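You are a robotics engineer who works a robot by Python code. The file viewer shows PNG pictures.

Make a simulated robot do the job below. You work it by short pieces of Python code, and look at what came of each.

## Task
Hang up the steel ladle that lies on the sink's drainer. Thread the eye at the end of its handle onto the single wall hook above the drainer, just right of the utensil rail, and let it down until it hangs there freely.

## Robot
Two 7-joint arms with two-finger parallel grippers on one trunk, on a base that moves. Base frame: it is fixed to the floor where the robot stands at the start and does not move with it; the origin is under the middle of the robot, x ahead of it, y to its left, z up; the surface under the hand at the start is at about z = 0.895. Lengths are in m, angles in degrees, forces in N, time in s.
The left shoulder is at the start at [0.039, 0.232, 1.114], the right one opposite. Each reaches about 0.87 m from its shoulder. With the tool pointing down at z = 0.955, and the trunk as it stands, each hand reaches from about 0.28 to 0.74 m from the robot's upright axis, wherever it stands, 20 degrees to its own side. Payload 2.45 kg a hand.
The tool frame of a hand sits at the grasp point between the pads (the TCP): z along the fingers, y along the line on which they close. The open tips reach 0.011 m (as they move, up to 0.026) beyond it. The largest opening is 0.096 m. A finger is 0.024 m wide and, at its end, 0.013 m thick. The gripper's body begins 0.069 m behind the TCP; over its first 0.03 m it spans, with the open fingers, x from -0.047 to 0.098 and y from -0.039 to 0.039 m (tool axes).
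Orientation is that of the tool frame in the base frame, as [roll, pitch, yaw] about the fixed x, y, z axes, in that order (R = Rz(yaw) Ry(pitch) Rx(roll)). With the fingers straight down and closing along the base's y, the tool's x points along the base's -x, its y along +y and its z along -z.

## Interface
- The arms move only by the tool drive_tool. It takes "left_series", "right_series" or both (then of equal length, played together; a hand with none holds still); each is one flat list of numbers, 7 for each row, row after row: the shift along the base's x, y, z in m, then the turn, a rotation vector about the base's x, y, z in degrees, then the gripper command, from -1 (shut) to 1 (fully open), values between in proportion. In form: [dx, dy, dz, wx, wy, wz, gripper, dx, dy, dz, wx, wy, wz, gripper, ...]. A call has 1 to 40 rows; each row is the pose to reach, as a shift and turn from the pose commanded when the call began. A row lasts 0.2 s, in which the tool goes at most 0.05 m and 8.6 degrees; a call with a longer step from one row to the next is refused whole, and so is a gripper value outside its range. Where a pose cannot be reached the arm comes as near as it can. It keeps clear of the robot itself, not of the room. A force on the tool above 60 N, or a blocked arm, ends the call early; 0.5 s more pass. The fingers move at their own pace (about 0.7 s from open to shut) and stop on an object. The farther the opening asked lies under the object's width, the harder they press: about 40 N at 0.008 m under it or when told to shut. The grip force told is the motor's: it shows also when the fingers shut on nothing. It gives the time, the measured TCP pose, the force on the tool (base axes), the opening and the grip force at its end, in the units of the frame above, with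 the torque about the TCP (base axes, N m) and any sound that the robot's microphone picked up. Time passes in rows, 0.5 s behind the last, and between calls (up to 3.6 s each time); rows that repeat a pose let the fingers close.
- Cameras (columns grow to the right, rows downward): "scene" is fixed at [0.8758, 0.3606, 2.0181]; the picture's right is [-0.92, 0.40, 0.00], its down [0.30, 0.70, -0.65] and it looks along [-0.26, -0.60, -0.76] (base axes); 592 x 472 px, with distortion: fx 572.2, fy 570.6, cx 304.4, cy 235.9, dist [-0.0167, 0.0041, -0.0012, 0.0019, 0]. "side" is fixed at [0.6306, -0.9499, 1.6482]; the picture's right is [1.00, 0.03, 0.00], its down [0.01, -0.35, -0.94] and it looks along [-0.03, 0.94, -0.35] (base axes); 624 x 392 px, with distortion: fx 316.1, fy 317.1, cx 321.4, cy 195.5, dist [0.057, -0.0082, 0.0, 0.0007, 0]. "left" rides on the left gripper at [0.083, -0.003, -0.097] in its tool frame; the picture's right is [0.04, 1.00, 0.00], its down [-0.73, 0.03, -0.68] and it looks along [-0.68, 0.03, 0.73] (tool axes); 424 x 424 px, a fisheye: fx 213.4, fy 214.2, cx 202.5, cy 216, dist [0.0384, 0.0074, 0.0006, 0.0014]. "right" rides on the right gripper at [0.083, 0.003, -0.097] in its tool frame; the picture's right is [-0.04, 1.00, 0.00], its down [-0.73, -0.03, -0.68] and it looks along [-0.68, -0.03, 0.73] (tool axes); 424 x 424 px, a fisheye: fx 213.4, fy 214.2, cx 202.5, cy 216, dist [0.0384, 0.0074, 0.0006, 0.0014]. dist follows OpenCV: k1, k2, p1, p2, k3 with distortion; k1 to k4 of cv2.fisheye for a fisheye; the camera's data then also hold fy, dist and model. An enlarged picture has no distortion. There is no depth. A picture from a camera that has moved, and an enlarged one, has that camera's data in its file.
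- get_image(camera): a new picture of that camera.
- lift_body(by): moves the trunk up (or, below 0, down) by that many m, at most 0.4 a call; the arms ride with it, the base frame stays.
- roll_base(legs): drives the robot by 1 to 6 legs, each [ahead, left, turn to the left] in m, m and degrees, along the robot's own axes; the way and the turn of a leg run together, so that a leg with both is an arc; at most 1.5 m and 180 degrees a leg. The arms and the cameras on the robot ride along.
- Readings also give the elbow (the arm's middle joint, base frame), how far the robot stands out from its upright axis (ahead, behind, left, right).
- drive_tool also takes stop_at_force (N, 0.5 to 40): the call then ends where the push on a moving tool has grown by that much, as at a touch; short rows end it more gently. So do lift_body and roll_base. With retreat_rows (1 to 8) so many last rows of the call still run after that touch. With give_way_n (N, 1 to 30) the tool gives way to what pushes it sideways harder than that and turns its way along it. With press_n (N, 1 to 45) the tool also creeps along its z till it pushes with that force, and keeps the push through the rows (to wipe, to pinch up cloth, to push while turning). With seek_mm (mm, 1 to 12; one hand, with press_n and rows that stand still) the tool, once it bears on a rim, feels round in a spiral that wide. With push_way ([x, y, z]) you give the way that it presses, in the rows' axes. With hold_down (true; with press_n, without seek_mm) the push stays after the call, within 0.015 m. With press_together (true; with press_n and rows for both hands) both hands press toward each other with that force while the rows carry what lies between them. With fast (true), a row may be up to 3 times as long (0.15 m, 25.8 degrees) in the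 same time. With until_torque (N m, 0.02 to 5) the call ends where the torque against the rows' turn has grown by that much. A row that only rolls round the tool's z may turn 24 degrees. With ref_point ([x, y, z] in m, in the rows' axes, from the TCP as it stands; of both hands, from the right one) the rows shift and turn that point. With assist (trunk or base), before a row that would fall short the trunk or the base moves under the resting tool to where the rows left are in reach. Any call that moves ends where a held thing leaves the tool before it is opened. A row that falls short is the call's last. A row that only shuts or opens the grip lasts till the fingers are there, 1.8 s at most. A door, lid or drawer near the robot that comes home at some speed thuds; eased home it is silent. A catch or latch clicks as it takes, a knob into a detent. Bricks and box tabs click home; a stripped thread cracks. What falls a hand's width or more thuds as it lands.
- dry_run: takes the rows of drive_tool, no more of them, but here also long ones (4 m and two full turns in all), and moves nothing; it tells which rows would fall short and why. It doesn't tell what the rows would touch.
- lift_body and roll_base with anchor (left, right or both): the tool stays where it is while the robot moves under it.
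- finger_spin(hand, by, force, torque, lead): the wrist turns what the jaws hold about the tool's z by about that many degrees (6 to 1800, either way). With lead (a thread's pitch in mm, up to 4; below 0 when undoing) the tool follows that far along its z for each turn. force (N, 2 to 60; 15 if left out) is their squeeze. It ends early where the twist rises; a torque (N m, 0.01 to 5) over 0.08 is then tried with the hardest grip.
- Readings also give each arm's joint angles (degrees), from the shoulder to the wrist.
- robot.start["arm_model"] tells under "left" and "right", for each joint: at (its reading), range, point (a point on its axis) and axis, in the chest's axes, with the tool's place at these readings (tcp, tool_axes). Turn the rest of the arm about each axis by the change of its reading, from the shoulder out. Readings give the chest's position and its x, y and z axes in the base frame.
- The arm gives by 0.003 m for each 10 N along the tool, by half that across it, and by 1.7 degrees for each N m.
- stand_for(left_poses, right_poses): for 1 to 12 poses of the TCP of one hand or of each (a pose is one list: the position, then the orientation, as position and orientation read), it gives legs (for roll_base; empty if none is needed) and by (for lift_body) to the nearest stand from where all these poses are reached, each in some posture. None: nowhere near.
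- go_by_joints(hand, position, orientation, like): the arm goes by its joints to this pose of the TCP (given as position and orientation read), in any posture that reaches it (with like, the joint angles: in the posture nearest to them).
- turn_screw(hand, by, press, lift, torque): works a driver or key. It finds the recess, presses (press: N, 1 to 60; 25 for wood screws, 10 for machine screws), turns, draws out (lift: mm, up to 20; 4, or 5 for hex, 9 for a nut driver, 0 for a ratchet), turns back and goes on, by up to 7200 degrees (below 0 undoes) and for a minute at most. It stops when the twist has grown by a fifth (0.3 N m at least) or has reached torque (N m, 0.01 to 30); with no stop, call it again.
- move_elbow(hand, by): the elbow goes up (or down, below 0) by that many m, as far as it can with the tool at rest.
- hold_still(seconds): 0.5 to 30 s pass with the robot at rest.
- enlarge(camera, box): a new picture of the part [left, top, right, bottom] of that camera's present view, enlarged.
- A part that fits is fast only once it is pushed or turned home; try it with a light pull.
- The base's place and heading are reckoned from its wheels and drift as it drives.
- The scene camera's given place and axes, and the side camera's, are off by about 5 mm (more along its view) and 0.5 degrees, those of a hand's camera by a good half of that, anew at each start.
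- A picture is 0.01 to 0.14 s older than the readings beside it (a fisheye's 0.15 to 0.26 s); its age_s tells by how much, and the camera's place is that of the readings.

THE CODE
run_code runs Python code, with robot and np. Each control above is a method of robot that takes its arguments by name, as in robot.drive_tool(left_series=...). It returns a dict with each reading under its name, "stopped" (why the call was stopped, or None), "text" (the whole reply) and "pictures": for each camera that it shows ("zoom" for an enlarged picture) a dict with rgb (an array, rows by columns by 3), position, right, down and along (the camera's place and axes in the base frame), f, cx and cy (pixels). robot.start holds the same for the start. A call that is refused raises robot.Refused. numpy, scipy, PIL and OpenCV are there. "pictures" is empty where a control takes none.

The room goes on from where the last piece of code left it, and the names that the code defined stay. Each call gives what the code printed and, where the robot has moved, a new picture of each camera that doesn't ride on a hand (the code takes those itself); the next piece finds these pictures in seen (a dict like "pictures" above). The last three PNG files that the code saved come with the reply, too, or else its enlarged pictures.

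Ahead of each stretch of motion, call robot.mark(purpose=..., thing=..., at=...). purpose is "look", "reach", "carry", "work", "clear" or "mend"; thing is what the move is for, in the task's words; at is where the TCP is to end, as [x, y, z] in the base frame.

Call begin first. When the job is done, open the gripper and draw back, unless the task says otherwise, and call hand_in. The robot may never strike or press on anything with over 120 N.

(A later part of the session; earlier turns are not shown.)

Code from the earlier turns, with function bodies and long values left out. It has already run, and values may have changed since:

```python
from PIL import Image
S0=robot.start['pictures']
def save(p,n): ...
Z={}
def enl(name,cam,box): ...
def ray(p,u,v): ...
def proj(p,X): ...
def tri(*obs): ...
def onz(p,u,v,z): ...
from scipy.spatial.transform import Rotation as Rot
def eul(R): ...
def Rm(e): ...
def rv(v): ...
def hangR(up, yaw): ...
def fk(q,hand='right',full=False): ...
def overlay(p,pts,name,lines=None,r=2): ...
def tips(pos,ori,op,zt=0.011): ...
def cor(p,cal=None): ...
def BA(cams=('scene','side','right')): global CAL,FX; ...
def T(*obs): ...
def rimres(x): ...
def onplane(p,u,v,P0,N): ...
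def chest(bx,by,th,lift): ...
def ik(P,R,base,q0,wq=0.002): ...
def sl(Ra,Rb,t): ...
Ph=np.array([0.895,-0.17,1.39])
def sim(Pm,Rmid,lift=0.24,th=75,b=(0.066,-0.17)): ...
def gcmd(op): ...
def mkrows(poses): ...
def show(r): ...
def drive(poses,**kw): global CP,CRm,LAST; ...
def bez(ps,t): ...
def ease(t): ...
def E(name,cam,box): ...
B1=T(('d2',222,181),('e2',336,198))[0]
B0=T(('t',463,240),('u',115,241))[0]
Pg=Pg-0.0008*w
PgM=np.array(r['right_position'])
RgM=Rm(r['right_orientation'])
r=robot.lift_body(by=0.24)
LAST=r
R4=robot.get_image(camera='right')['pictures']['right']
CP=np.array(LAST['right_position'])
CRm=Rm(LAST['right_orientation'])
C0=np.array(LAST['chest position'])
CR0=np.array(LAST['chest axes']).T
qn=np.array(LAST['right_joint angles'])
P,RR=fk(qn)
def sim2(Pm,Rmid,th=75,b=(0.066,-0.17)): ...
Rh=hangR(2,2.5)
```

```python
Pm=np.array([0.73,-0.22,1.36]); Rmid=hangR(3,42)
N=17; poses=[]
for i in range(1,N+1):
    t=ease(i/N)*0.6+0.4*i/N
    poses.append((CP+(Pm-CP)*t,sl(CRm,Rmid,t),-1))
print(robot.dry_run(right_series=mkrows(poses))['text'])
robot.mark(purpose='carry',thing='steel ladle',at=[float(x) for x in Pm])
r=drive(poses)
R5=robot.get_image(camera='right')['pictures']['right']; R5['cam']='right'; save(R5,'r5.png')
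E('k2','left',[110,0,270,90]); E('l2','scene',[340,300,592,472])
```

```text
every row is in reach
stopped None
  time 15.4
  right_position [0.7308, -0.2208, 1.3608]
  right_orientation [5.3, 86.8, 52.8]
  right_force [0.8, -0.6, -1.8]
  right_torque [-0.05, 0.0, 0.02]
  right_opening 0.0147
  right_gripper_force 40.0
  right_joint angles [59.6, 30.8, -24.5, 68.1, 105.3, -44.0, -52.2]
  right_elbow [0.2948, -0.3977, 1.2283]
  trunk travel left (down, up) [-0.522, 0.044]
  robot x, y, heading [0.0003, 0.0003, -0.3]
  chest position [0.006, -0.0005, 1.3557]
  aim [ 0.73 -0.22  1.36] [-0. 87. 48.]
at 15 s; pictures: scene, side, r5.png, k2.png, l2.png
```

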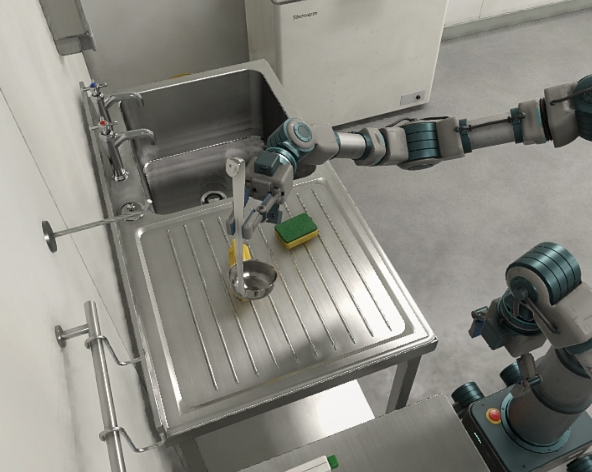

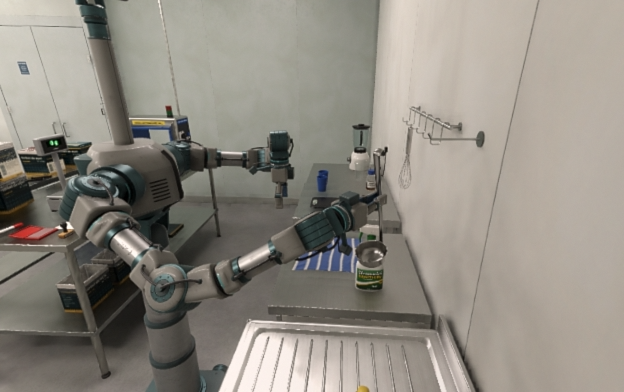

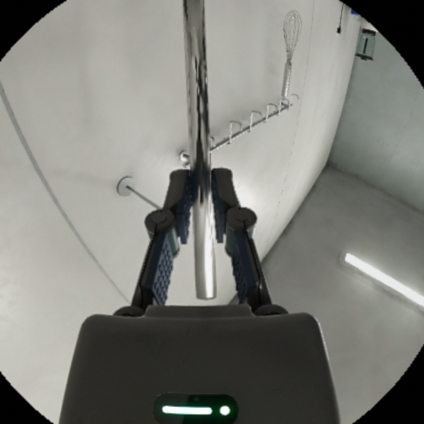

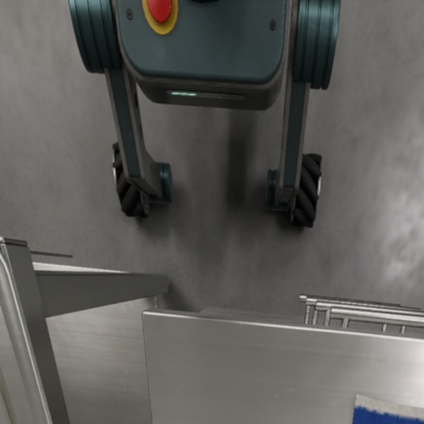

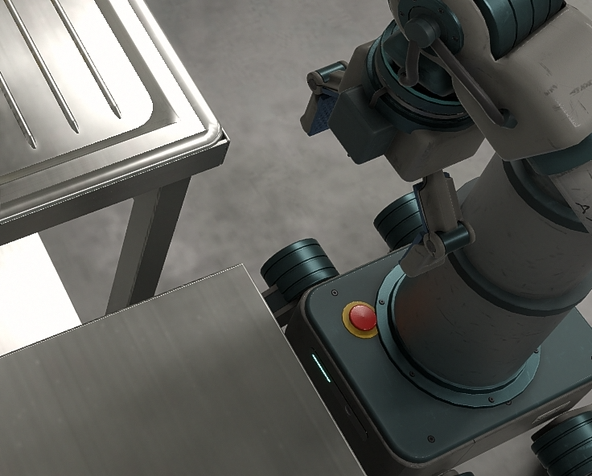

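```python
p=Z['k2']
for nme,(u,v,z) in dict(rw_corner=(123,212,0.06),rw_front=(135,217,0.06),rw_out=(112,170,0.06),lw_corner=(313,226,0.06),lw_out=(322,185,0.06),leg=(168,275,0),leg2=(168,292,0),legtop=(38,271,0.8),shelf=(35,263,0.2),farleg=(72,256,0),cab=(205,307,0),sinkcorner=(27,241,0.9),hipR=(88,70,0.3),hipL=(328,88,0.3)).items():
    X=onz(p,u,v,z); print(nme,X,round(float(np.hypot(*X[:2])),3))
def clear(bx,by,th):
    s=np.linspace(-1,1,81)
    F=np.r_[np.c_[0.275*s,0*s+0.225],np.c_[0.275*s,0*s-0.225],np.c_[0*s+0.275,0.225*s],np.c_[0*s-0.275,0.225*s]]
    F=F@rv([0,0,th])[:2,:2].T+[bx,by]
    dx=np.maximum(0.362+0.044*(F[:,1]+0.13)-F[:,0],0); dy=np.maximum(F[:,1]+0.126,0)
    return round(float(np.hypot(dx,dy).min()),3),round(float(0.42-F[:,0].max()),3)
print([clear(0,0,t) for t in range(0,80,10)]); print(clear(0.066,-0.17,75),clear(0.07,-0.19,80),clear(0.08,-0.2,85))
for B in [(0.066,-0.17,75,0),(0.07,-0.19,80,0),(0.08,-0.2,85,0)]:
    print(B,ik(np.array([0.905,-0.175,1.39]),hangR(2.5,2.5),B,np.array([-18,66,93,55,112,-93,-60.])))
```

```text
rw_corner [ 0.2596 -0.2131  0.06  ] 0.336
rw_front [ 0.2664 -0.1866  0.06  ] 0.325
rw_out [ 0.1979 -0.2254  0.06  ] 0.3
lw_corner [0.2636 0.231  0.06  ] 0.35
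lw_out [0.2003 0.2412 0.06  ] 0.313
leg [ 0.3623 -0.1298  0.    ] 0.385
leg2 [ 0.3958 -0.1334  0.    ] 0.418
legtop [ 0.3649 -0.139   0.8   ] 0.39
shelf [ 0.3549 -0.3889  0.2   ] 0.527
farleg [ 0.3366 -0.3724  0.    ] 0.502
cab [ 0.4226 -0.035   0.    ] 0.424
sinkcorner [ 0.3467 -0.1005  0.9   ] 0.361
hipR [ 0.1274 -0.1843  0.3   ] 0.224
hipL [0.1282 0.203  0.3   ] 0.24
[(0.083, 0.145), (0.05, 0.11), (0.029, 0.085), (0.067, 0.069), (0.107, 0.065), (0.136, 0.071), (0.155, 0.088), (0.161, 0.115)]
(0.05, 0.065) (0.052, 0.081) (0.05, 0.092)
(0.066, -0.17, 75, 0) (array([-18.3341,  68.246 ,  93.9132,  49.4021, 111.7428, -94.4153,
       -62.5972]), np.float64(1.7367649117154435e-05), np.float64(2.607556471909047e-06))
(0.07, -0.19, 80, 0) (array([-23.593 ,  65.2751, 105.3948,  52.567 , 107.3912, -96.2086,
       -60.2126]), np.float64(2.1972244417495123e-05), np.float64(2.5784420432891062e-06))
(0.08, -0.2, 85, 0) (array([-30.695 ,  61.3612, 116.7835,  56.022 , 105.7712, -98.0213,
       -57.921 ]), np.float64(3.551703736903884e-05), np.float64(4.119675610724905e-06))
at 15 s; pictures: none, as the robot has not moved
```

```python
robot.mark(purpose='carry',thing='steel ladle',at=[float(x) for x in Pm])
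r=robot.roll_base(legs=[[0,0,75],[-0.151,-0.111,0]],anchor='right'); LAST=r; print(r['text'])
CP=np.array(LAST['right_position']); CRm=Rm(LAST['right_orientation'])
R6=robot.get_image(camera='right')['pictures']['right']; R6['cam']='right'; save(R6,'r6.png')
```

```text
time: 18.7
left_position: [0.3885, 0.2331, 1.2387]
left_orientation: [179.9, 0.1, -159.7]
left_force: [-0.3, 0.1, 0.3]
left_torque: [-0.02, 0.03, 0.0]
left_opening: 0.096
left_gripper_force: 0.0
left_joint angles: [80.0, 26.0, -61.5, 104.7, 86.4, -115.2, 75.6]
left_elbow: [0.1935, 0.4522, 1.3155]
right_position: [0.7306, -0.2175, 1.3616]
right_orientation: [-3.6, 87.0, 44.5]
right_force: [-0.3, 0.2, -1.4]
right_torque: [-0.01, 0.04, -0.02]
right_opening: 0.0147
right_gripper_force: 39.9
right_joint angles: [30.8, 60.2, -3.6, 89.1, 112.3, -35.1, -44.6]
right_elbow: [0.3088, -0.4485, 1.2259]
trunk travel left (down, up): [-0.522, 0.045]
robot x, y, heading: [0.0029, -0.0012, 20.1]
stands out: [0.644, 0.309, 0.429, 0.62]
chest position: [0.0056, -0.0014, 1.3533]
chest axes: [[0.9385, 0.3453, -0.005], [-0.3453, 0.9385, 0.0023], [0.0055, -0.0004, 1.0]]
cut short: leg 1
at 19 s; pictures: scene, side, r6.png
```

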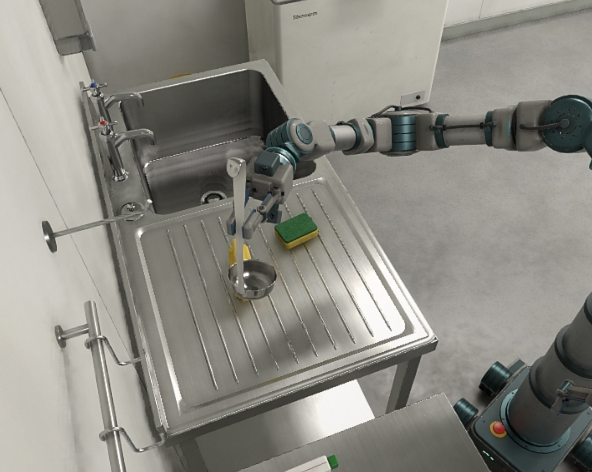

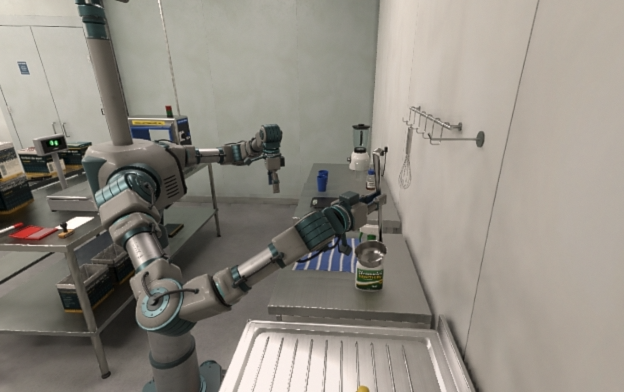

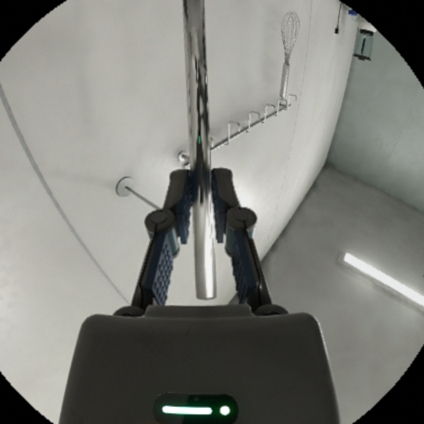

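```python
print(LAST['stopped'],[k for k in LAST])
p=robot.get_image(camera='left')['pictures']['left']; p['cam']='left'; L1=p; save(p,'l1.png')
u,v=proj(p,[0.35,-0.12,0.05])[0]; print(u,v)
E('k3','left',[int(u-45),max(0,int(v-35)),int(u+45),int(v+35)])
```

```text
None ['stopped', 'text', 'time', 'left_position', 'left_orientation', 'left_force', 'left_torque', 'left_opening', 'left_gripper_force', 'left_joint angles', 'left_elbow', 'right_position', 'right_orientation', 'right_force', 'right_torque', 'right_opening', 'right_gripper_force', 'right_joint angles', 'right_elbow', 'trunk travel left (down, up)', 'robot x, y, heading', 'stands out', 'chest position', 'chest axes', 'cut short', 'pictures']
143.91036834734288 38.62082725625612
at 19 s; pictures: l1.png, k3.png
```

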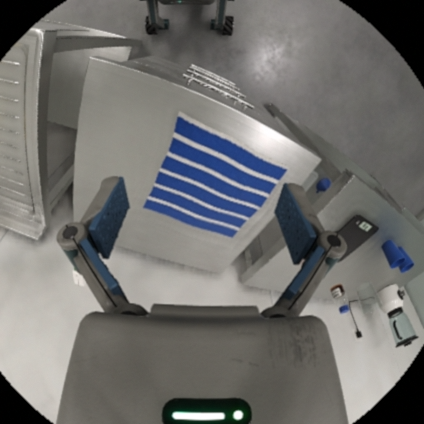

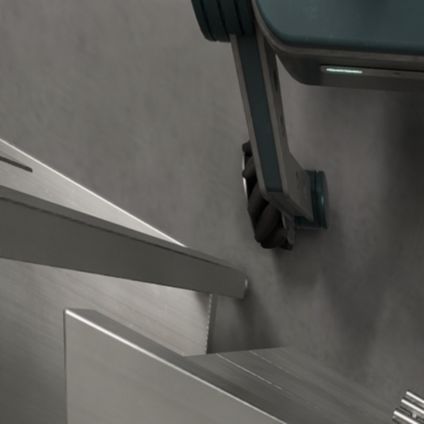

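```python
print(LAST['cut short'])
bx,by,th0=LAST['robot x, y, heading']
def rel(P,R,b,th):
    Rz=rv([0,0,th0-th]); return np.array([bx,by,0])+Rz@(np.array(P)-[b[0],b[1],0]),Rz@R,-1
poses=[rel(CP,CRm,(bx,by),t) for t in np.linspace(th0,75,19)[1:]]
poses+=[rel(CP,CRm,(bx+(0.068-bx)*t,by+(-0.175-by)*t),75) for t in np.linspace(0,1,6)[1:]]
Ph=np.array([0.90,-0.172,1.385])
poses+=[rel(CP+(Ph-CP)*t,sl(CRm,Rh,t),(0.068,-0.175),75) for t in np.linspace(0,1,9)[1:]]
print(len(poses),robot.dry_run(right_series=mkrows(poses))['text'])
```

```text
leg 1
31 every row is in reach
at 19 s; pictures: scene, side
```

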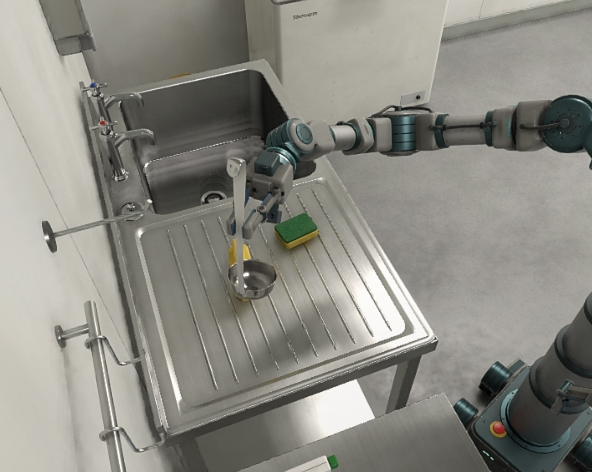

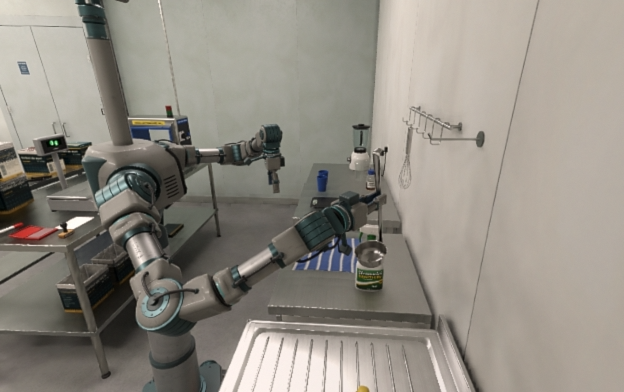

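```python
D=rv([0,0,-75])@np.array([0.068-bx,-0.175-by,0])
robot.mark(purpose='carry',thing='steel ladle',at=[float(x) for x in CP])
r=robot.roll_base(legs=[[0,0,float(75-th0)],[float(D[0]),float(D[1]),0]],anchor='right'); LAST=r; print(r['text'],r['stopped'])
CP=np.array(LAST['right_position']); CRm=Rm(LAST['right_orientation'])
R6=robot.get_image(camera='right')['pictures']['right']; R6['cam']='right'; save(R6,'r6.png')
```

```text
time: 30.6
left_position: [0.0983, 0.2751, 1.2395]
left_orientation: [179.9, 0.2, -104.6]
left_force: [0.1, 0.6, -0.6]
left_torque: [-0.02, 0.05, 0.03]
left_opening: 0.096
left_gripper_force: 0.1
left_joint angles: [80.0, 25.9, -61.6, 104.1, 86.1, -115.1, 75.0]
left_elbow: [-0.1947, 0.2398, 1.3148]
right_position: [0.7344, -0.2129, 1.3612]
right_orientation: [-0.8, 87.0, 48.0]
right_force: [0.8, 0.2, -2.5]
right_torque: [0.02, 0.01, 0.01]
right_opening: 0.0147
right_gripper_force: 39.6
right_joint angles: [-34.5, 22.0, 101.6, 130.2, 87.5, -54.7, -17.2]
right_elbow: [0.3999, -0.4275, 1.104]
trunk travel left (down, up): [-0.522, 0.045]
robot x, y, heading: [0.0659, -0.1765, 75.2]
stands out: [0.491, 0.313, 0.427, 0.684]
chest position: [0.0706, -0.1763, 1.3541]
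chest axes: [[0.2536, 0.9673, -0.0028], [-0.9673, 0.2536, 0.0034], [0.004, 0.0018, 1.0]] None
at 31 s; pictures: scene, side, r6.png
```

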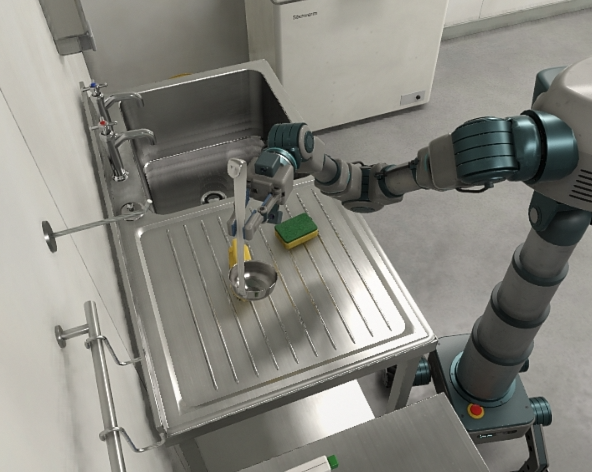

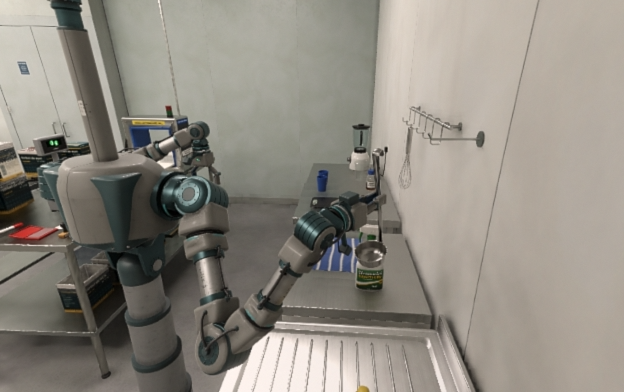

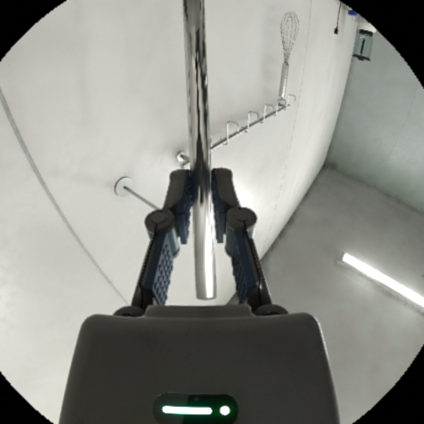

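```python
E('w1','scene',[205,148,269,200]); E('w2','side',[358,138,402,168]); E('w3','scene',[180,140,340,310])
for nme,X in dict(end=[-0.1178,0.0007,0.0032],tip=[-0.1077,-0.0015,0.0259]).items():
    Xw=CP+CRm@X; print(nme,Xw,proj(cor(Z['w1']),Xw),proj(cor(Z['w2']),Xw))
```

```text
end [ 0.7319 -0.2146  1.479 ] [[310.5421 160.813 ]] [[276.3883 190.6271]]
tip [ 0.7488 -0.1986  1.4701] [[242.8768 302.6321]] [[354.28  218.816]]
at 31 s; pictures: w1.png, w2.png, w3.png
```

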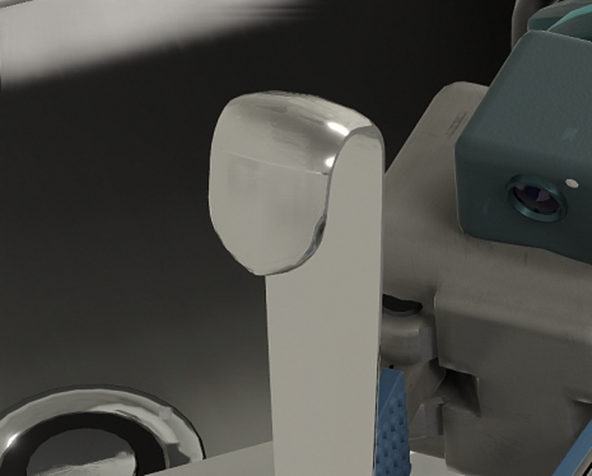

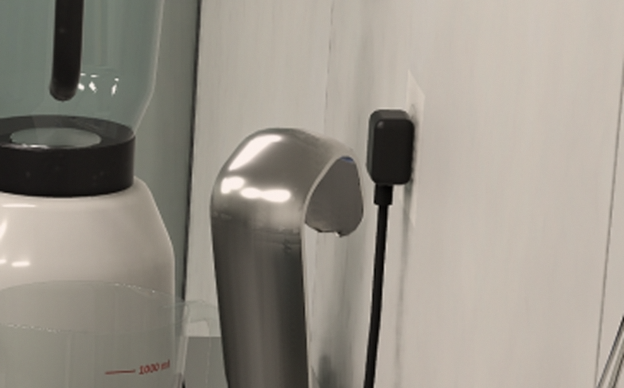

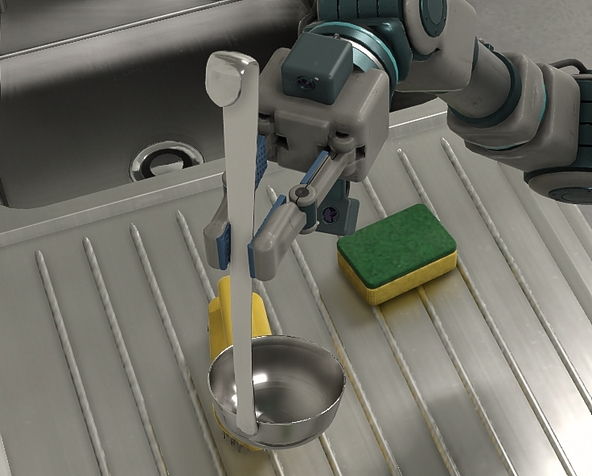

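```python
Xt,e=T(('w1',262,275),('w2',335,235)); print('tip',Xt,e,CRm.T@(Xt-CP))
dl=Xt-(CP+CRm@[-0.1075,0.0,0.0262]); print('drift',dl)
e1=[(379,450),(381,300),(382,200),(382,165),(378,138),(368,126),(352,133),(340,152),(332,175),(326,215),(318,245)]
e2=[(309,380),(305,290),(302,230),(306,200),(318,177),(335,162),(350,158),(358,168),(362,195),(361,220)]
O=CP+dl
for hw in (0.0095,0.0105):
  for k,L,s_ in(('w1',e1,1),('w2',e2,-1)):
    print(hw,k); print((np.array([CRm.T@(onplane(Z[k],u,v,O+s_*hw*CRm[:,1],CRm[:,1])-O) for u,v in L]).T[[0,2]]*1000).round(1))
overlay(cor(Z['w3']),tips(O,eul(CRm),0.0147,0.026),'w3.png',r=1)
E('x1','scene',[115,190,165,230]); E('x2','side',[420,125,452,147])
```

```text
tip [ 0.7442 -0.2048  1.4685] [0.0003, 0.0003] [-0.1065 -0.0021  0.0181]
drift [-0.0037 -0.0074 -0.0014]
0.0095 w1
[[ -60.2  -87.4 -105.1 -111.2 -117.1 -121.9 -125.  -125.  -123.3 -118.1
  -115.2]
 [   9.8    4.6    1.4    0.4    1.     4.2   10.    14.7   18.1   21.4
    25. ]]
0.0095 w2
[[ -86.6 -104.2 -115.7 -121.  -124.4 -126.  -125.7 -123.3 -117.9 -113.2]
 [   5.4    3.1    1.4    2.4    5.9   11.2   16.1   18.8   20.5   20.5]]
0.0105 w1
[[ -62.3  -89.5 -107.  -113.2 -119.  -123.8 -126.9 -126.9 -125.2 -120.1
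  -117.1]
 [  11.9    6.7    3.5    2.5    3.2    6.4   12.2   16.8   20.2   23.5
    27.1]]
0.0105 w2
[[ -87.2 -104.7 -116.2 -121.5 -124.9 -126.5 -126.2 -123.8 -118.4 -113.7]
 [   3.9    1.5   -0.1    0.8    4.4    9.7   14.5   17.3   18.9   18.9]]
at 31 s; pictures: w3.png, x1.png, x2.png
```

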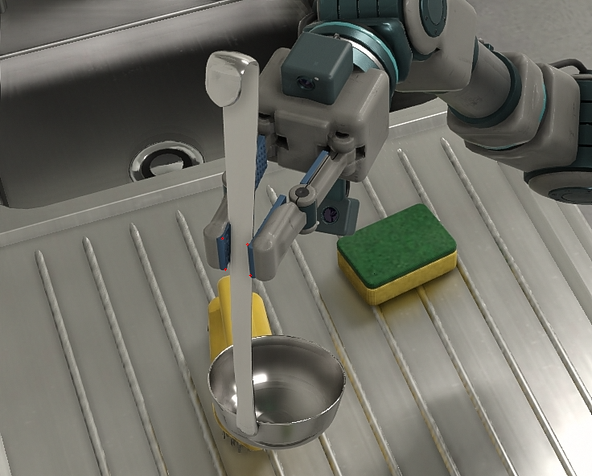

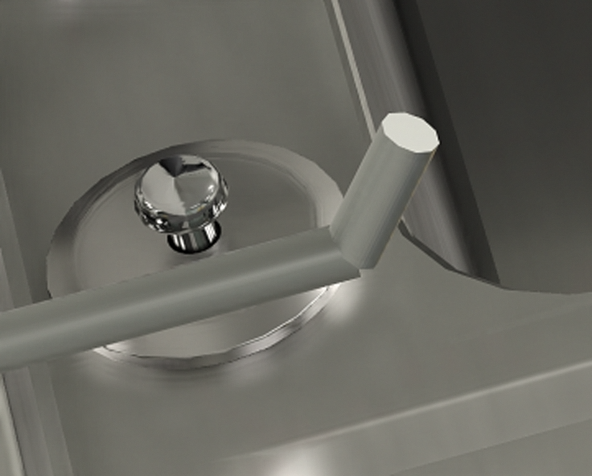

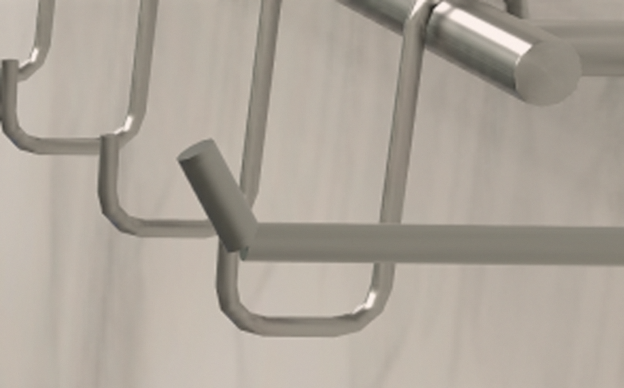

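```python
HT,e=T(('x1',410,132),('x2',195,150)); HB,e2_=T(('x1',346,250),('x2',246,241)); HW=FX['hbase']; print(HT,e,HB,e2_,HW)
ax=HW-HB; ax/=np.linalg.norm(ax); yaw=-np.degrees(np.arctan2(ax[1],ax[0])); print(ax,yaw)
Rh=hangR(2.2,yaw); EYE=np.array([-0.116,0,0.0125])
def tcp_for(Xeye,R=None): return np.array(Xeye)-dl-(Rh if R is None else R)@EYE
Ppre=tcp_for(HT-0.03*ax+[0,0,-0.0005]); Pin=tcp_for(HB+0.029*ax+[0,0,HT[2]-HB[2]-0.0005]); Pend=tcp_for(HB+0.029*ax+[0,0,-0.006])
print(Ppre,Pin,Pend)
N=10; poses=[]
for i in range(1,N+1):
    t=ease(i/N)*0.7+0.3*i/N
    poses.append((bez([CP,Ppre-0.045*ax,Ppre],t),sl(CRm,Rh,t),-1))
txt=robot.dry_run(right_series=mkrows(poses+[(Pin,Rh,-1),(Pend,Rh,-1),(Pend+[-0.01,-0.08,0],Rh,0)]))['text']; print(txt)
if 'every row' in txt:
    robot.mark(purpose='carry',thing='steel ladle',at=[float(x) for x in Ppre])
    r=drive(poses)
    E('y1','scene',[125,180,195,236]); E('y2','side',[405,120,455,152]); E('y3','right',[130,215,250,315])
```

```text
[ 0.8612 -0.1587  1.5152] [0.0001, 0.0001] [ 0.8708 -0.1588  1.5013] [0.0003, 0.0003] [ 0.9815 -0.1629  1.5017]
[ 0.9993 -0.0375  0.003 ] 2.1476848825611827
[ 0.8346 -0.1581  1.3996] [ 0.9031 -0.1604  1.3998] [ 0.9031 -0.1604  1.3804]
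every row is in reach
stopped None
  time 33.0
  right_position [0.8325, -0.1569, 1.4006]
  right_orientation [-1.9, 87.8, 85.8]
  right_force [0.2, 0.4, -1.2]
  right_torque [0.01, 0.0, 0.02]
  right_opening 0.0147
  right_gripper_force 39.6
  right_joint angles [-29.9, 55.0, 95.3, 79.8, 120.8, -82.0, -49.4]
  right_elbow [0.5622, -0.3784, 1.2059]
  trunk travel left (down, up) [-0.522, 0.045]
  robot x, y, heading [0.0657, -0.1765, 75.2]
  chest position [0.071, -0.174, 1.3533]
  aim [ 0.8346 -0.1581  1.3996] [-0.     87.8    87.8523]
at 33 s; pictures: scene, side, y1.png, y2.png, y3.png
```

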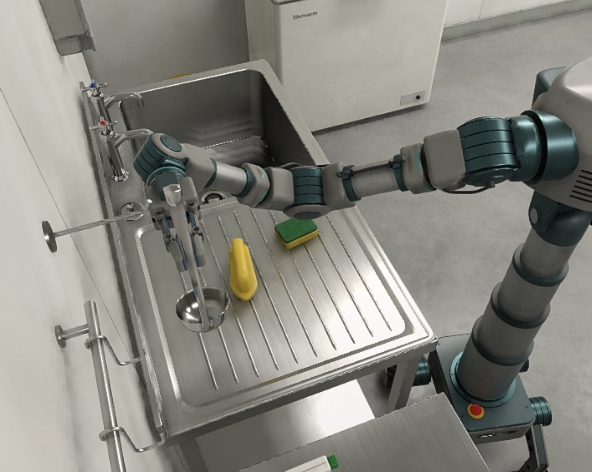

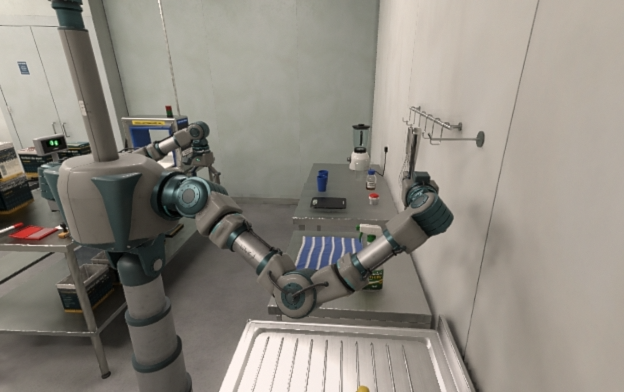

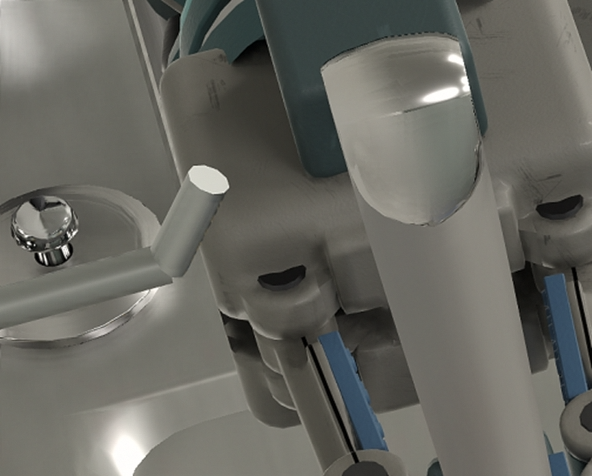

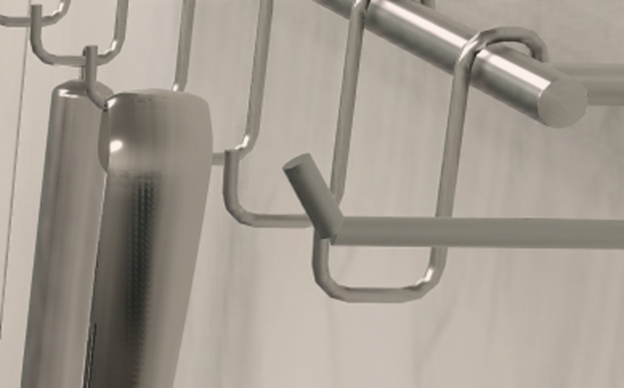

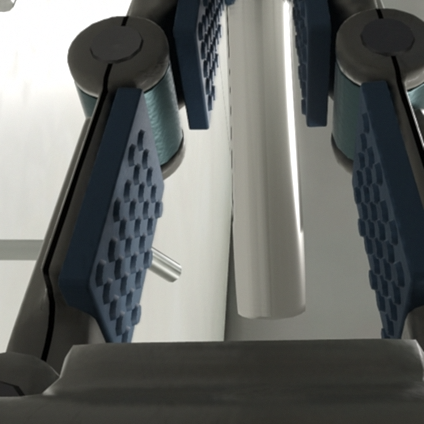

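```python
PM=np.array(r['right_position']); RM=Rm(r['right_orientation'])
prof=np.array([(-87,5.1),(-105,2.3),(-115,1.0),(-121,1.8),(-124.3,5.3),(-126.2,10.6),(-126,15.5),(-124,18.5),(-118.5,21),(-114,22.5)])/1000
def curl(P,R): return [np.array([P+R@[x,s_*0.010,z] for x,z in prof]) for s_ in(1,-1)]
pts=[PM+dl+RM@[-0.1075,0,0.0262],PM+dl+RM@EYE,HT]
overlay(cor(Z['y1']),pts,'y1o.png',lines=curl(PM+dl,RM)); overlay(cor(Z['y2']),pts,'y2o.png',lines=curl(PM+dl,RM))
overlay(cor(Z['y3']),[HT-dl,HB-dl,PM+RM@EYE],'y3o.png',lines=curl(PM,RM)+[[HB-dl,HW-dl]])
print(proj(cor(Z['y1']),pts),proj(cor(Z['y3']),HT-dl)); print('hook tip in tool',RM.T@(HT-dl-PM))
```

```text
[[461.9249 228.028 ]
 [431.3248 124.7368]
 [208.9851 178.9036]] [[168.6787 277.5   ]]
hook tip in tool [-0.1156 -0.0323  0.0114]
at 33 s; pictures: y1o.png, y2o.png, y3o.png
```

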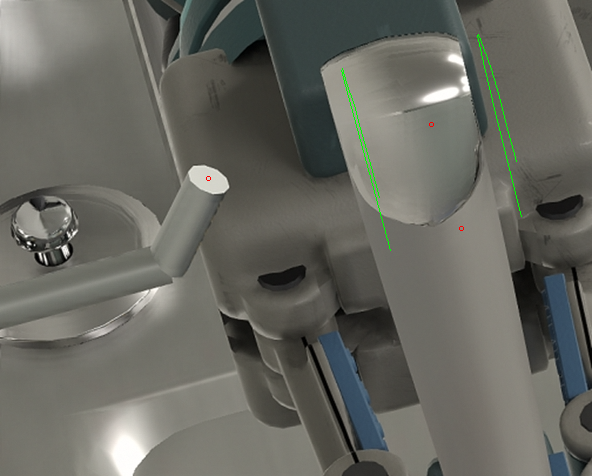

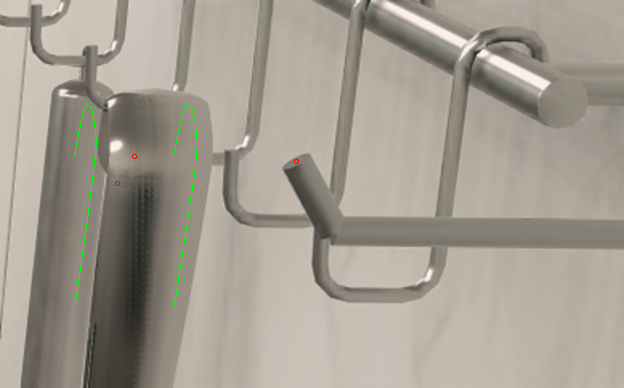

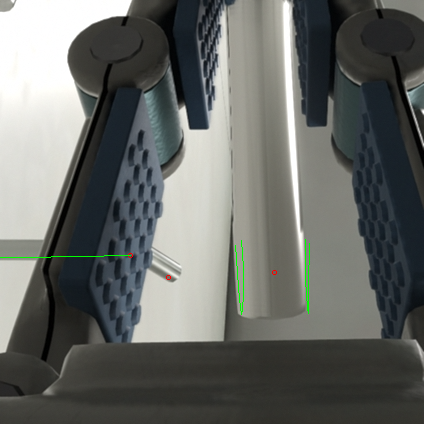

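```python
dl=dl+[0.0036,-0.002,0]
CP=PM.copy(); CRm=RM.copy()
P1=tcp_for(HT-0.014*ax+[0,0,-0.0005]); P2=tcp_for(HT+0.016*ax+[0,0,-0.0005]); P3=tcp_for(HB+0.029*ax+[0,0,HT[2]-HB[2]-0.0005]); P4=tcp_for(HB+0.029*ax+[0,0,-0.003])
poses=[(P1,Rh,-1),((P1+P2)/2,Rh,-1),(P2,Rh,-1)]+[(bez([P2,P3,P4],t),Rh,-1) for t in (0.25,0.5,0.75,1)]
print(np.array([p[0] for p in poses]))
robot.mark(purpose='carry',thing='steel ladle, its eye onto the wall hook',at=[float(x) for x in P4])
r=drive(poses,stop_at_force=4)
E('z1','scene',[90,188,160,244]); E('z2','side',[420,122,470,154]); E('z3','right',[140,215,270,315])
```

```text
[[ 0.847  -0.1567  1.3997]
 [ 0.862  -0.1573  1.3997]
 [ 0.877  -0.1579  1.3998]
 [ 0.8868 -0.1581  1.3988]
 [ 0.8939 -0.1583  1.3957]
 [ 0.8981 -0.1584  1.3906]
 [ 0.8995 -0.1584  1.3834]]
stopped None
  time 36.4
  right_position [0.8998, -0.1582, 1.3821]
  right_orientation [0.4, 87.8, 88.2]
  right_force [0.3, 0.0, -1.2]
  right_torque [-0.01, 0.05, 0.01]
  right_opening 0.0147
  right_gripper_force 39.7
  right_joint angles [-28.5, 65.0, 91.8, 56.6, 121.8, -86.8, -62.1]
  right_elbow [0.5963, -0.3524, 1.2492]
  trunk travel left (down, up) [-0.522, 0.045]
  robot x, y, heading [0.0657, -0.1765, 75.2]
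  chest position [0.0714, -0.1741, 1.353]
  aim [ 0.8995 -0.1584  1.3834] [-0.     87.8    87.8523]
at 36 s; pictures: scene, side, z1.png, z2.png, z3.png
```

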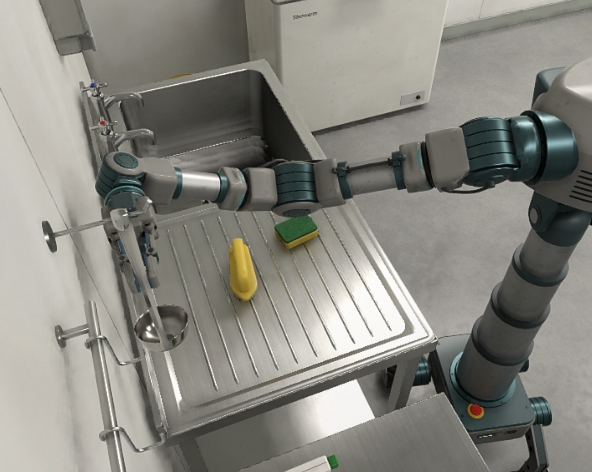

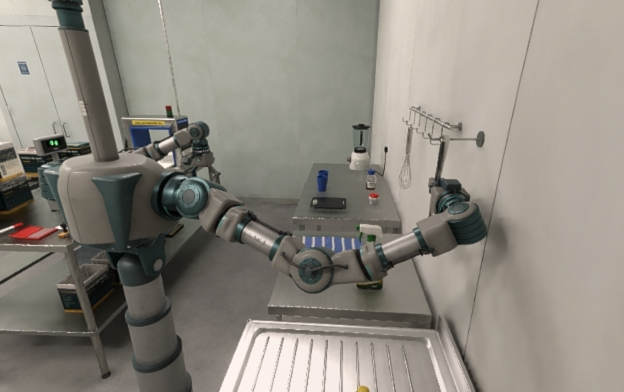

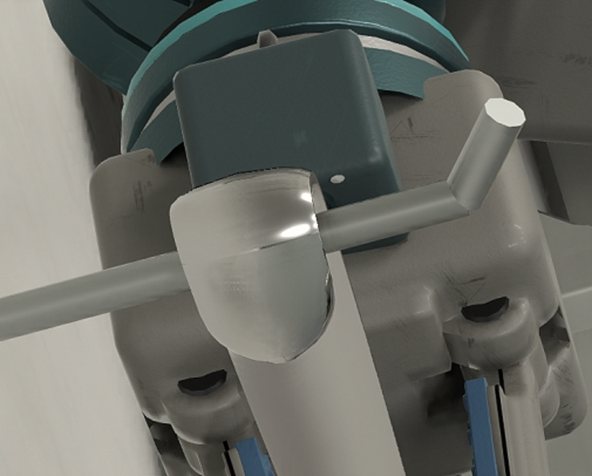

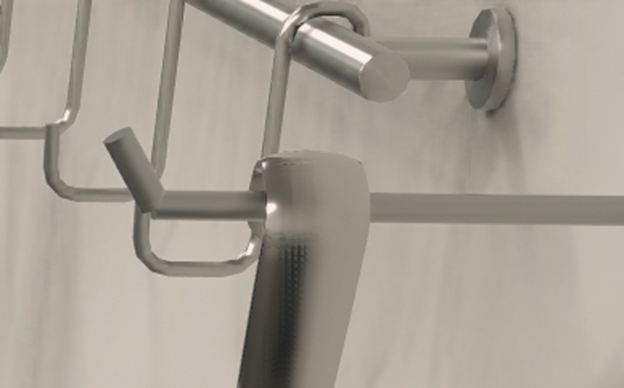

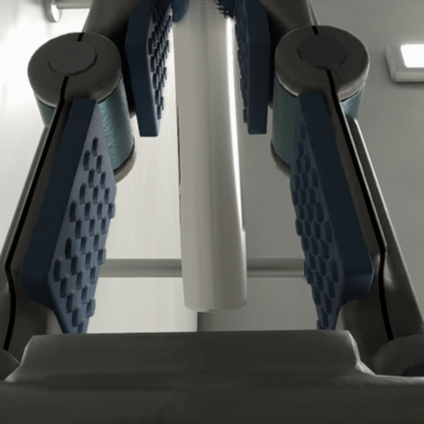

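```python
CP=np.array(r['right_position'])
robot.mark(purpose='carry',thing='steel ladle, let down onto the wall hook',at=[float(x) for x in CP+[0,0,-0.005]])
poses=[(CP+[0,0,-d],Rh,-1) for d in (0.0015,0.003,0.004,0.005,0.006)]
r=drive(poses,stop_at_force=2)
E('z1','scene',[90,188,160,244]); E('z2','side',[420,122,470,154]); E('z4','scene',[60,140,260,370])
```

```text
stopped stopped in row 5 (right hand): the force on the tool changed by as much as was asked; the commanded pose now lies on the row's line, as far along as the tool got
  time 37.8
  right_position [0.9001, -0.1599, 1.3783]
  right_orientation [2.6, 87.8, 90.3]
  right_force [0.4, 0.0, 0.7]
  right_torque [0.03, 0.07, 0.03]
  right_opening 0.0147
  right_gripper_force 39.7
  right_joint angles [-28.2, 64.7, 91.4, 56.6, 121.7, -86.8, -62.4]
  right_elbow [0.5922, -0.353, 1.2484]
  trunk travel left (down, up) [-0.522, 0.045]
  robot x, y, heading [0.0657, -0.1765, 75.2]
  chest position [0.0712, -0.1741, 1.3531]
  aim [ 0.9001 -0.1599  1.3783] [ 2.6 87.8 90.3]
at 38 s; pictures: scene, side, z1.png, z2.png, z4.png
```

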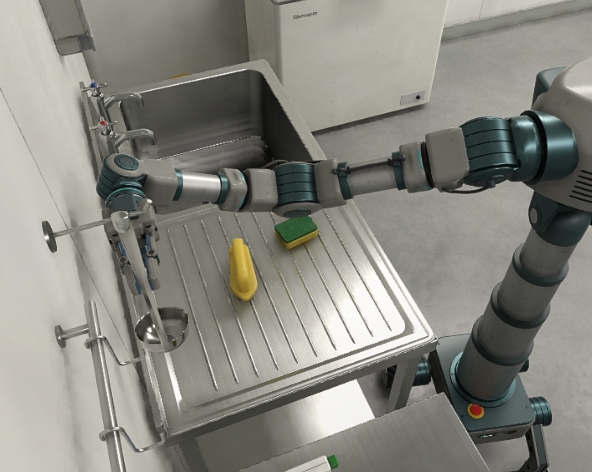

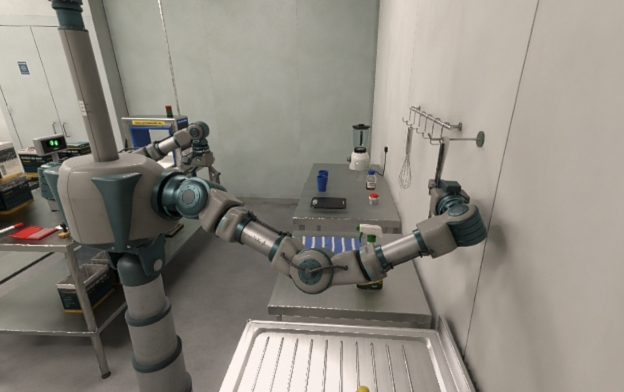

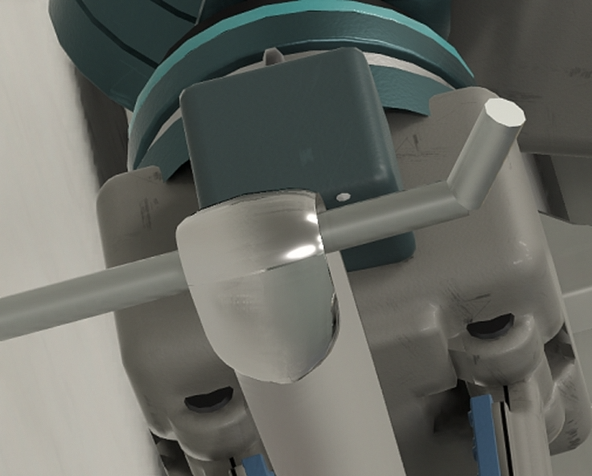

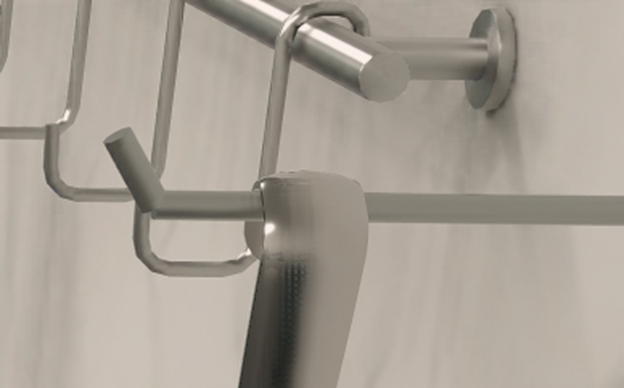

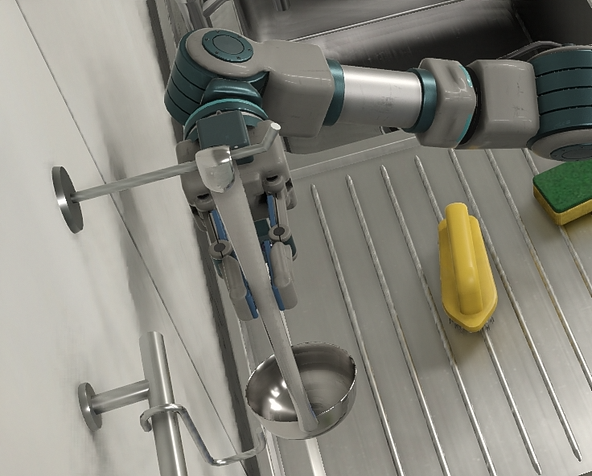

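```python
zb=-Rh[:,2].copy(); zb[2]=0
Pc=CP+0.115*zb-0.13*ax; Rc=hangR(2.2,20)
poses=[(CP,CRm,gcmd(0.022)),(CP,CRm,gcmd(0.048))]
N=10
for i in range(1,N+1):
    t=ease(i/N)*0.7+0.3*i/N; s_=float(np.clip((t-0.35)/0.65,0,1))
    poses.append((bez([CP,CP+0.07*zb,CP+0.11*zb-0.02*ax,Pc],t),sl(CRm,Rc,s_),gcmd(0.048+0.048*float(np.clip((t-0.55)/0.45,0,1)))))
print(np.array([np.r_[p[0]-CP,p[2]] for p in poses]))
txt=robot.dry_run(right_series=mkrows(poses))['text']; print(txt)
if 'every row' in txt:
    robot.mark(purpose='clear',thing='steel ladle',at=[float(x) for x in Pc])
    r=drive(poses); print(r['text'])
    E('z1','scene',[90,188,160,244]); E('z2','side',[380,115,500,265]); E('z4','scene',[30,140,260,370])
```

```text
[[ 0.      0.      0.     -0.5417]
 [ 0.      0.      0.      0.    ]
 [-0.0005 -0.0102 -0.      0.    ]
 [-0.0022 -0.0262 -0.      0.    ]
 [-0.0062 -0.0451 -0.      0.    ]
 [-0.0139 -0.0641 -0.      0.    ]
 [-0.0268 -0.0809 -0.0001  0.    ]
 [-0.0454 -0.0939 -0.0001  0.1858]
 [-0.069  -0.1028 -0.0002  0.464 ]
 [-0.0949 -0.1076 -0.0003  0.7049]
 [-0.1185 -0.1096 -0.0003  0.8898]
 [-0.1342 -0.11   -0.0004  1.    ]]
every row is in reach
stopped None
  time 41.4
  right_position [0.765, -0.2688, 1.3775]
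  right_orientation [0.7, 87.8, 70.9]
  right_force [0.8, -0.2, 0.2]
  right_torque [-0.01, -0.03, -0.02]
  right_opening 0.0954
  right_gripper_force 0.1
  right_joint angles [-32.5, 36.3, 111.5, 100.9, 113.0, -80.9, -38.7]
  right_elbow [0.478, -0.4155, 1.1455]
  trunk travel left (down, up) [-0.522, 0.045]
  robot x, y, heading [0.0657, -0.1765, 75.2]
  chest position [0.0683, -0.1744, 1.354]
  aim [ 0.7659 -0.2699  1.3779] [ 0.  87.8 70. ]
time: 41.4
left_position: [0.0956, 0.2754, 1.2395]
left_orientation: [180.0, 0.2, -104.6]
left_force: [0.5, -0.7, -0.5]
left_torque: [0.01, -0.02, 0.03]
left_opening: 0.096
left_gripper_force: 0.0
left_joint angles: [79.9, 25.9, -61.6, 104.1, 86.2, -115.1, 75.0]
left_elbow: [-0.1938, 0.244, 1.3139]
right_position: [0.765, -0.2688, 1.3775]
right_orientation: [0.7, 87.8, 70.9]
right_force: [0.8, -0.2, 0.2]
right_torque: [-0.01, -0.03, -0.02]
right_opening: 0.0954
right_gripper_force: 0.1
right_joint angles: [-32.5, 36.3, 111.5, 100.9, 113.0, -80.9, -38.7]
right_elbow: [0.478, -0.4155, 1.1455]
right joints allow a turn about the tool's z of: [230.0, -130.0]
trunk travel left (down, up): [-0.522, 0.045]
robot x, y, heading: [0.0657, -0.1765, 75.2]
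stands out: [0.491, 0.313, 0.428, 0.765]
chest position: [0.0683, -0.1744, 1.354]
chest axes: [[0.2536, 0.9673, -0.0028], [-0.9673, 0.2536, 0.0024], [0.003, 0.0021, 1.0]]
at 41 s; pictures: scene, side, z1.png, z2.png, z4.png
```

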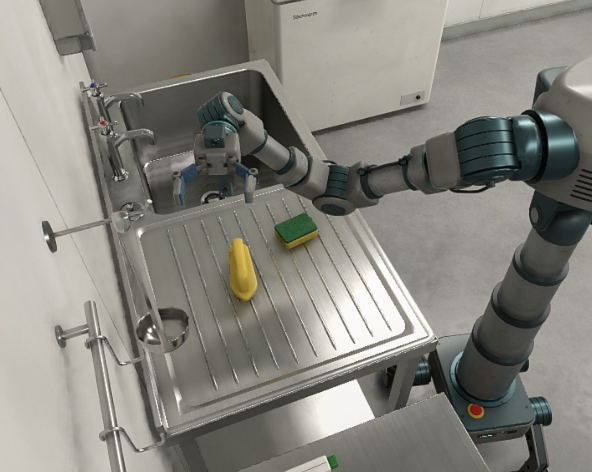

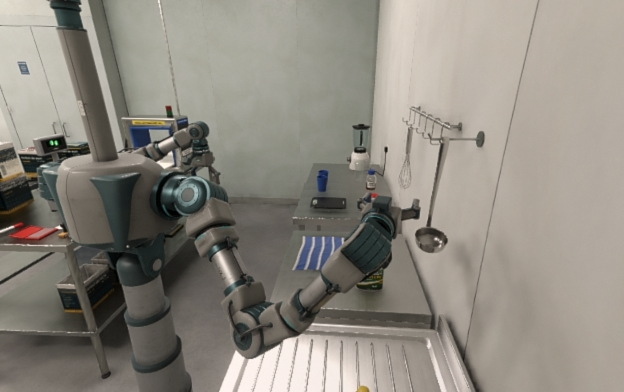

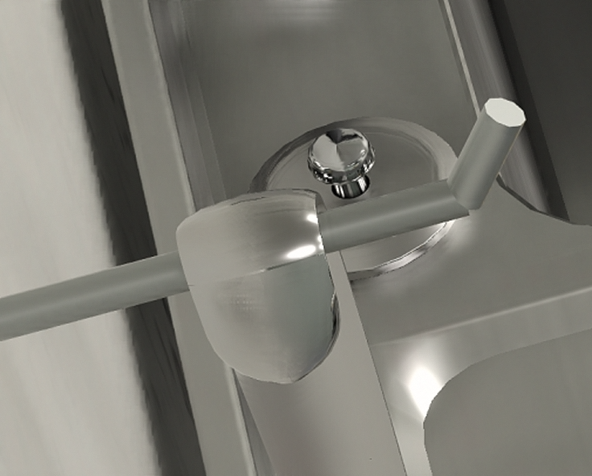

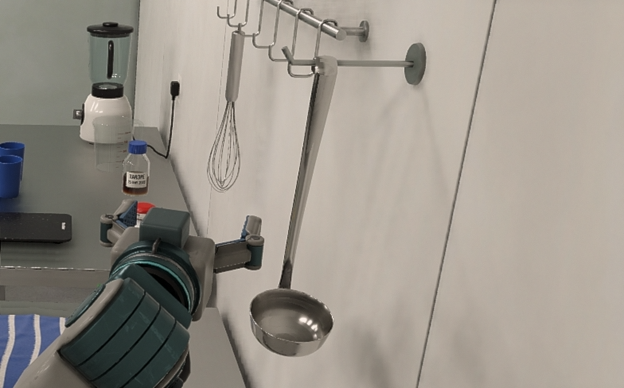

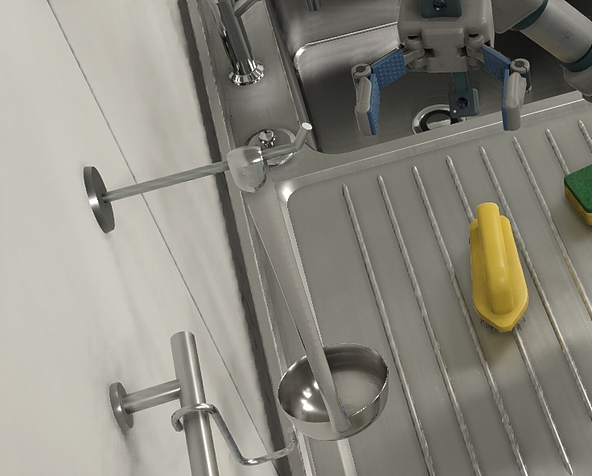

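```python
robot.hold_still(seconds=1.3)
E('z5','scene',[30,140,260,370])
a=np.asarray(Z['z4']['rgb']).astype(float); b=np.asarray(Z['z5']['rgb']).astype(float)
Image.fromarray(np.clip(np.abs(a-b)*3,0,255).astype(np.uint8)).save('diff.png')
s1=robot.get_image(camera='scene')['pictures']['scene']; s2=robot.get_image(camera='side')['pictures']['side']
d1=np.abs(np.asarray(s1['rgb']).astype(float)-np.asarray(S0['scene']['rgb'])); d2=np.abs(np.asarray(s2['rgb']).astype(float)-np.asarray(S0['side']['rgb']))
im=np.zeros((472,592+624,3)); im[:,:592]=d1; im[:392,592:]=d2
Image.fromarray(np.clip(im*2,0,255).astype(np.uint8)).save('diff2.png')
```

```text
at 43 s; pictures: scene, side, z5.png, diff.png, diff2.png
```

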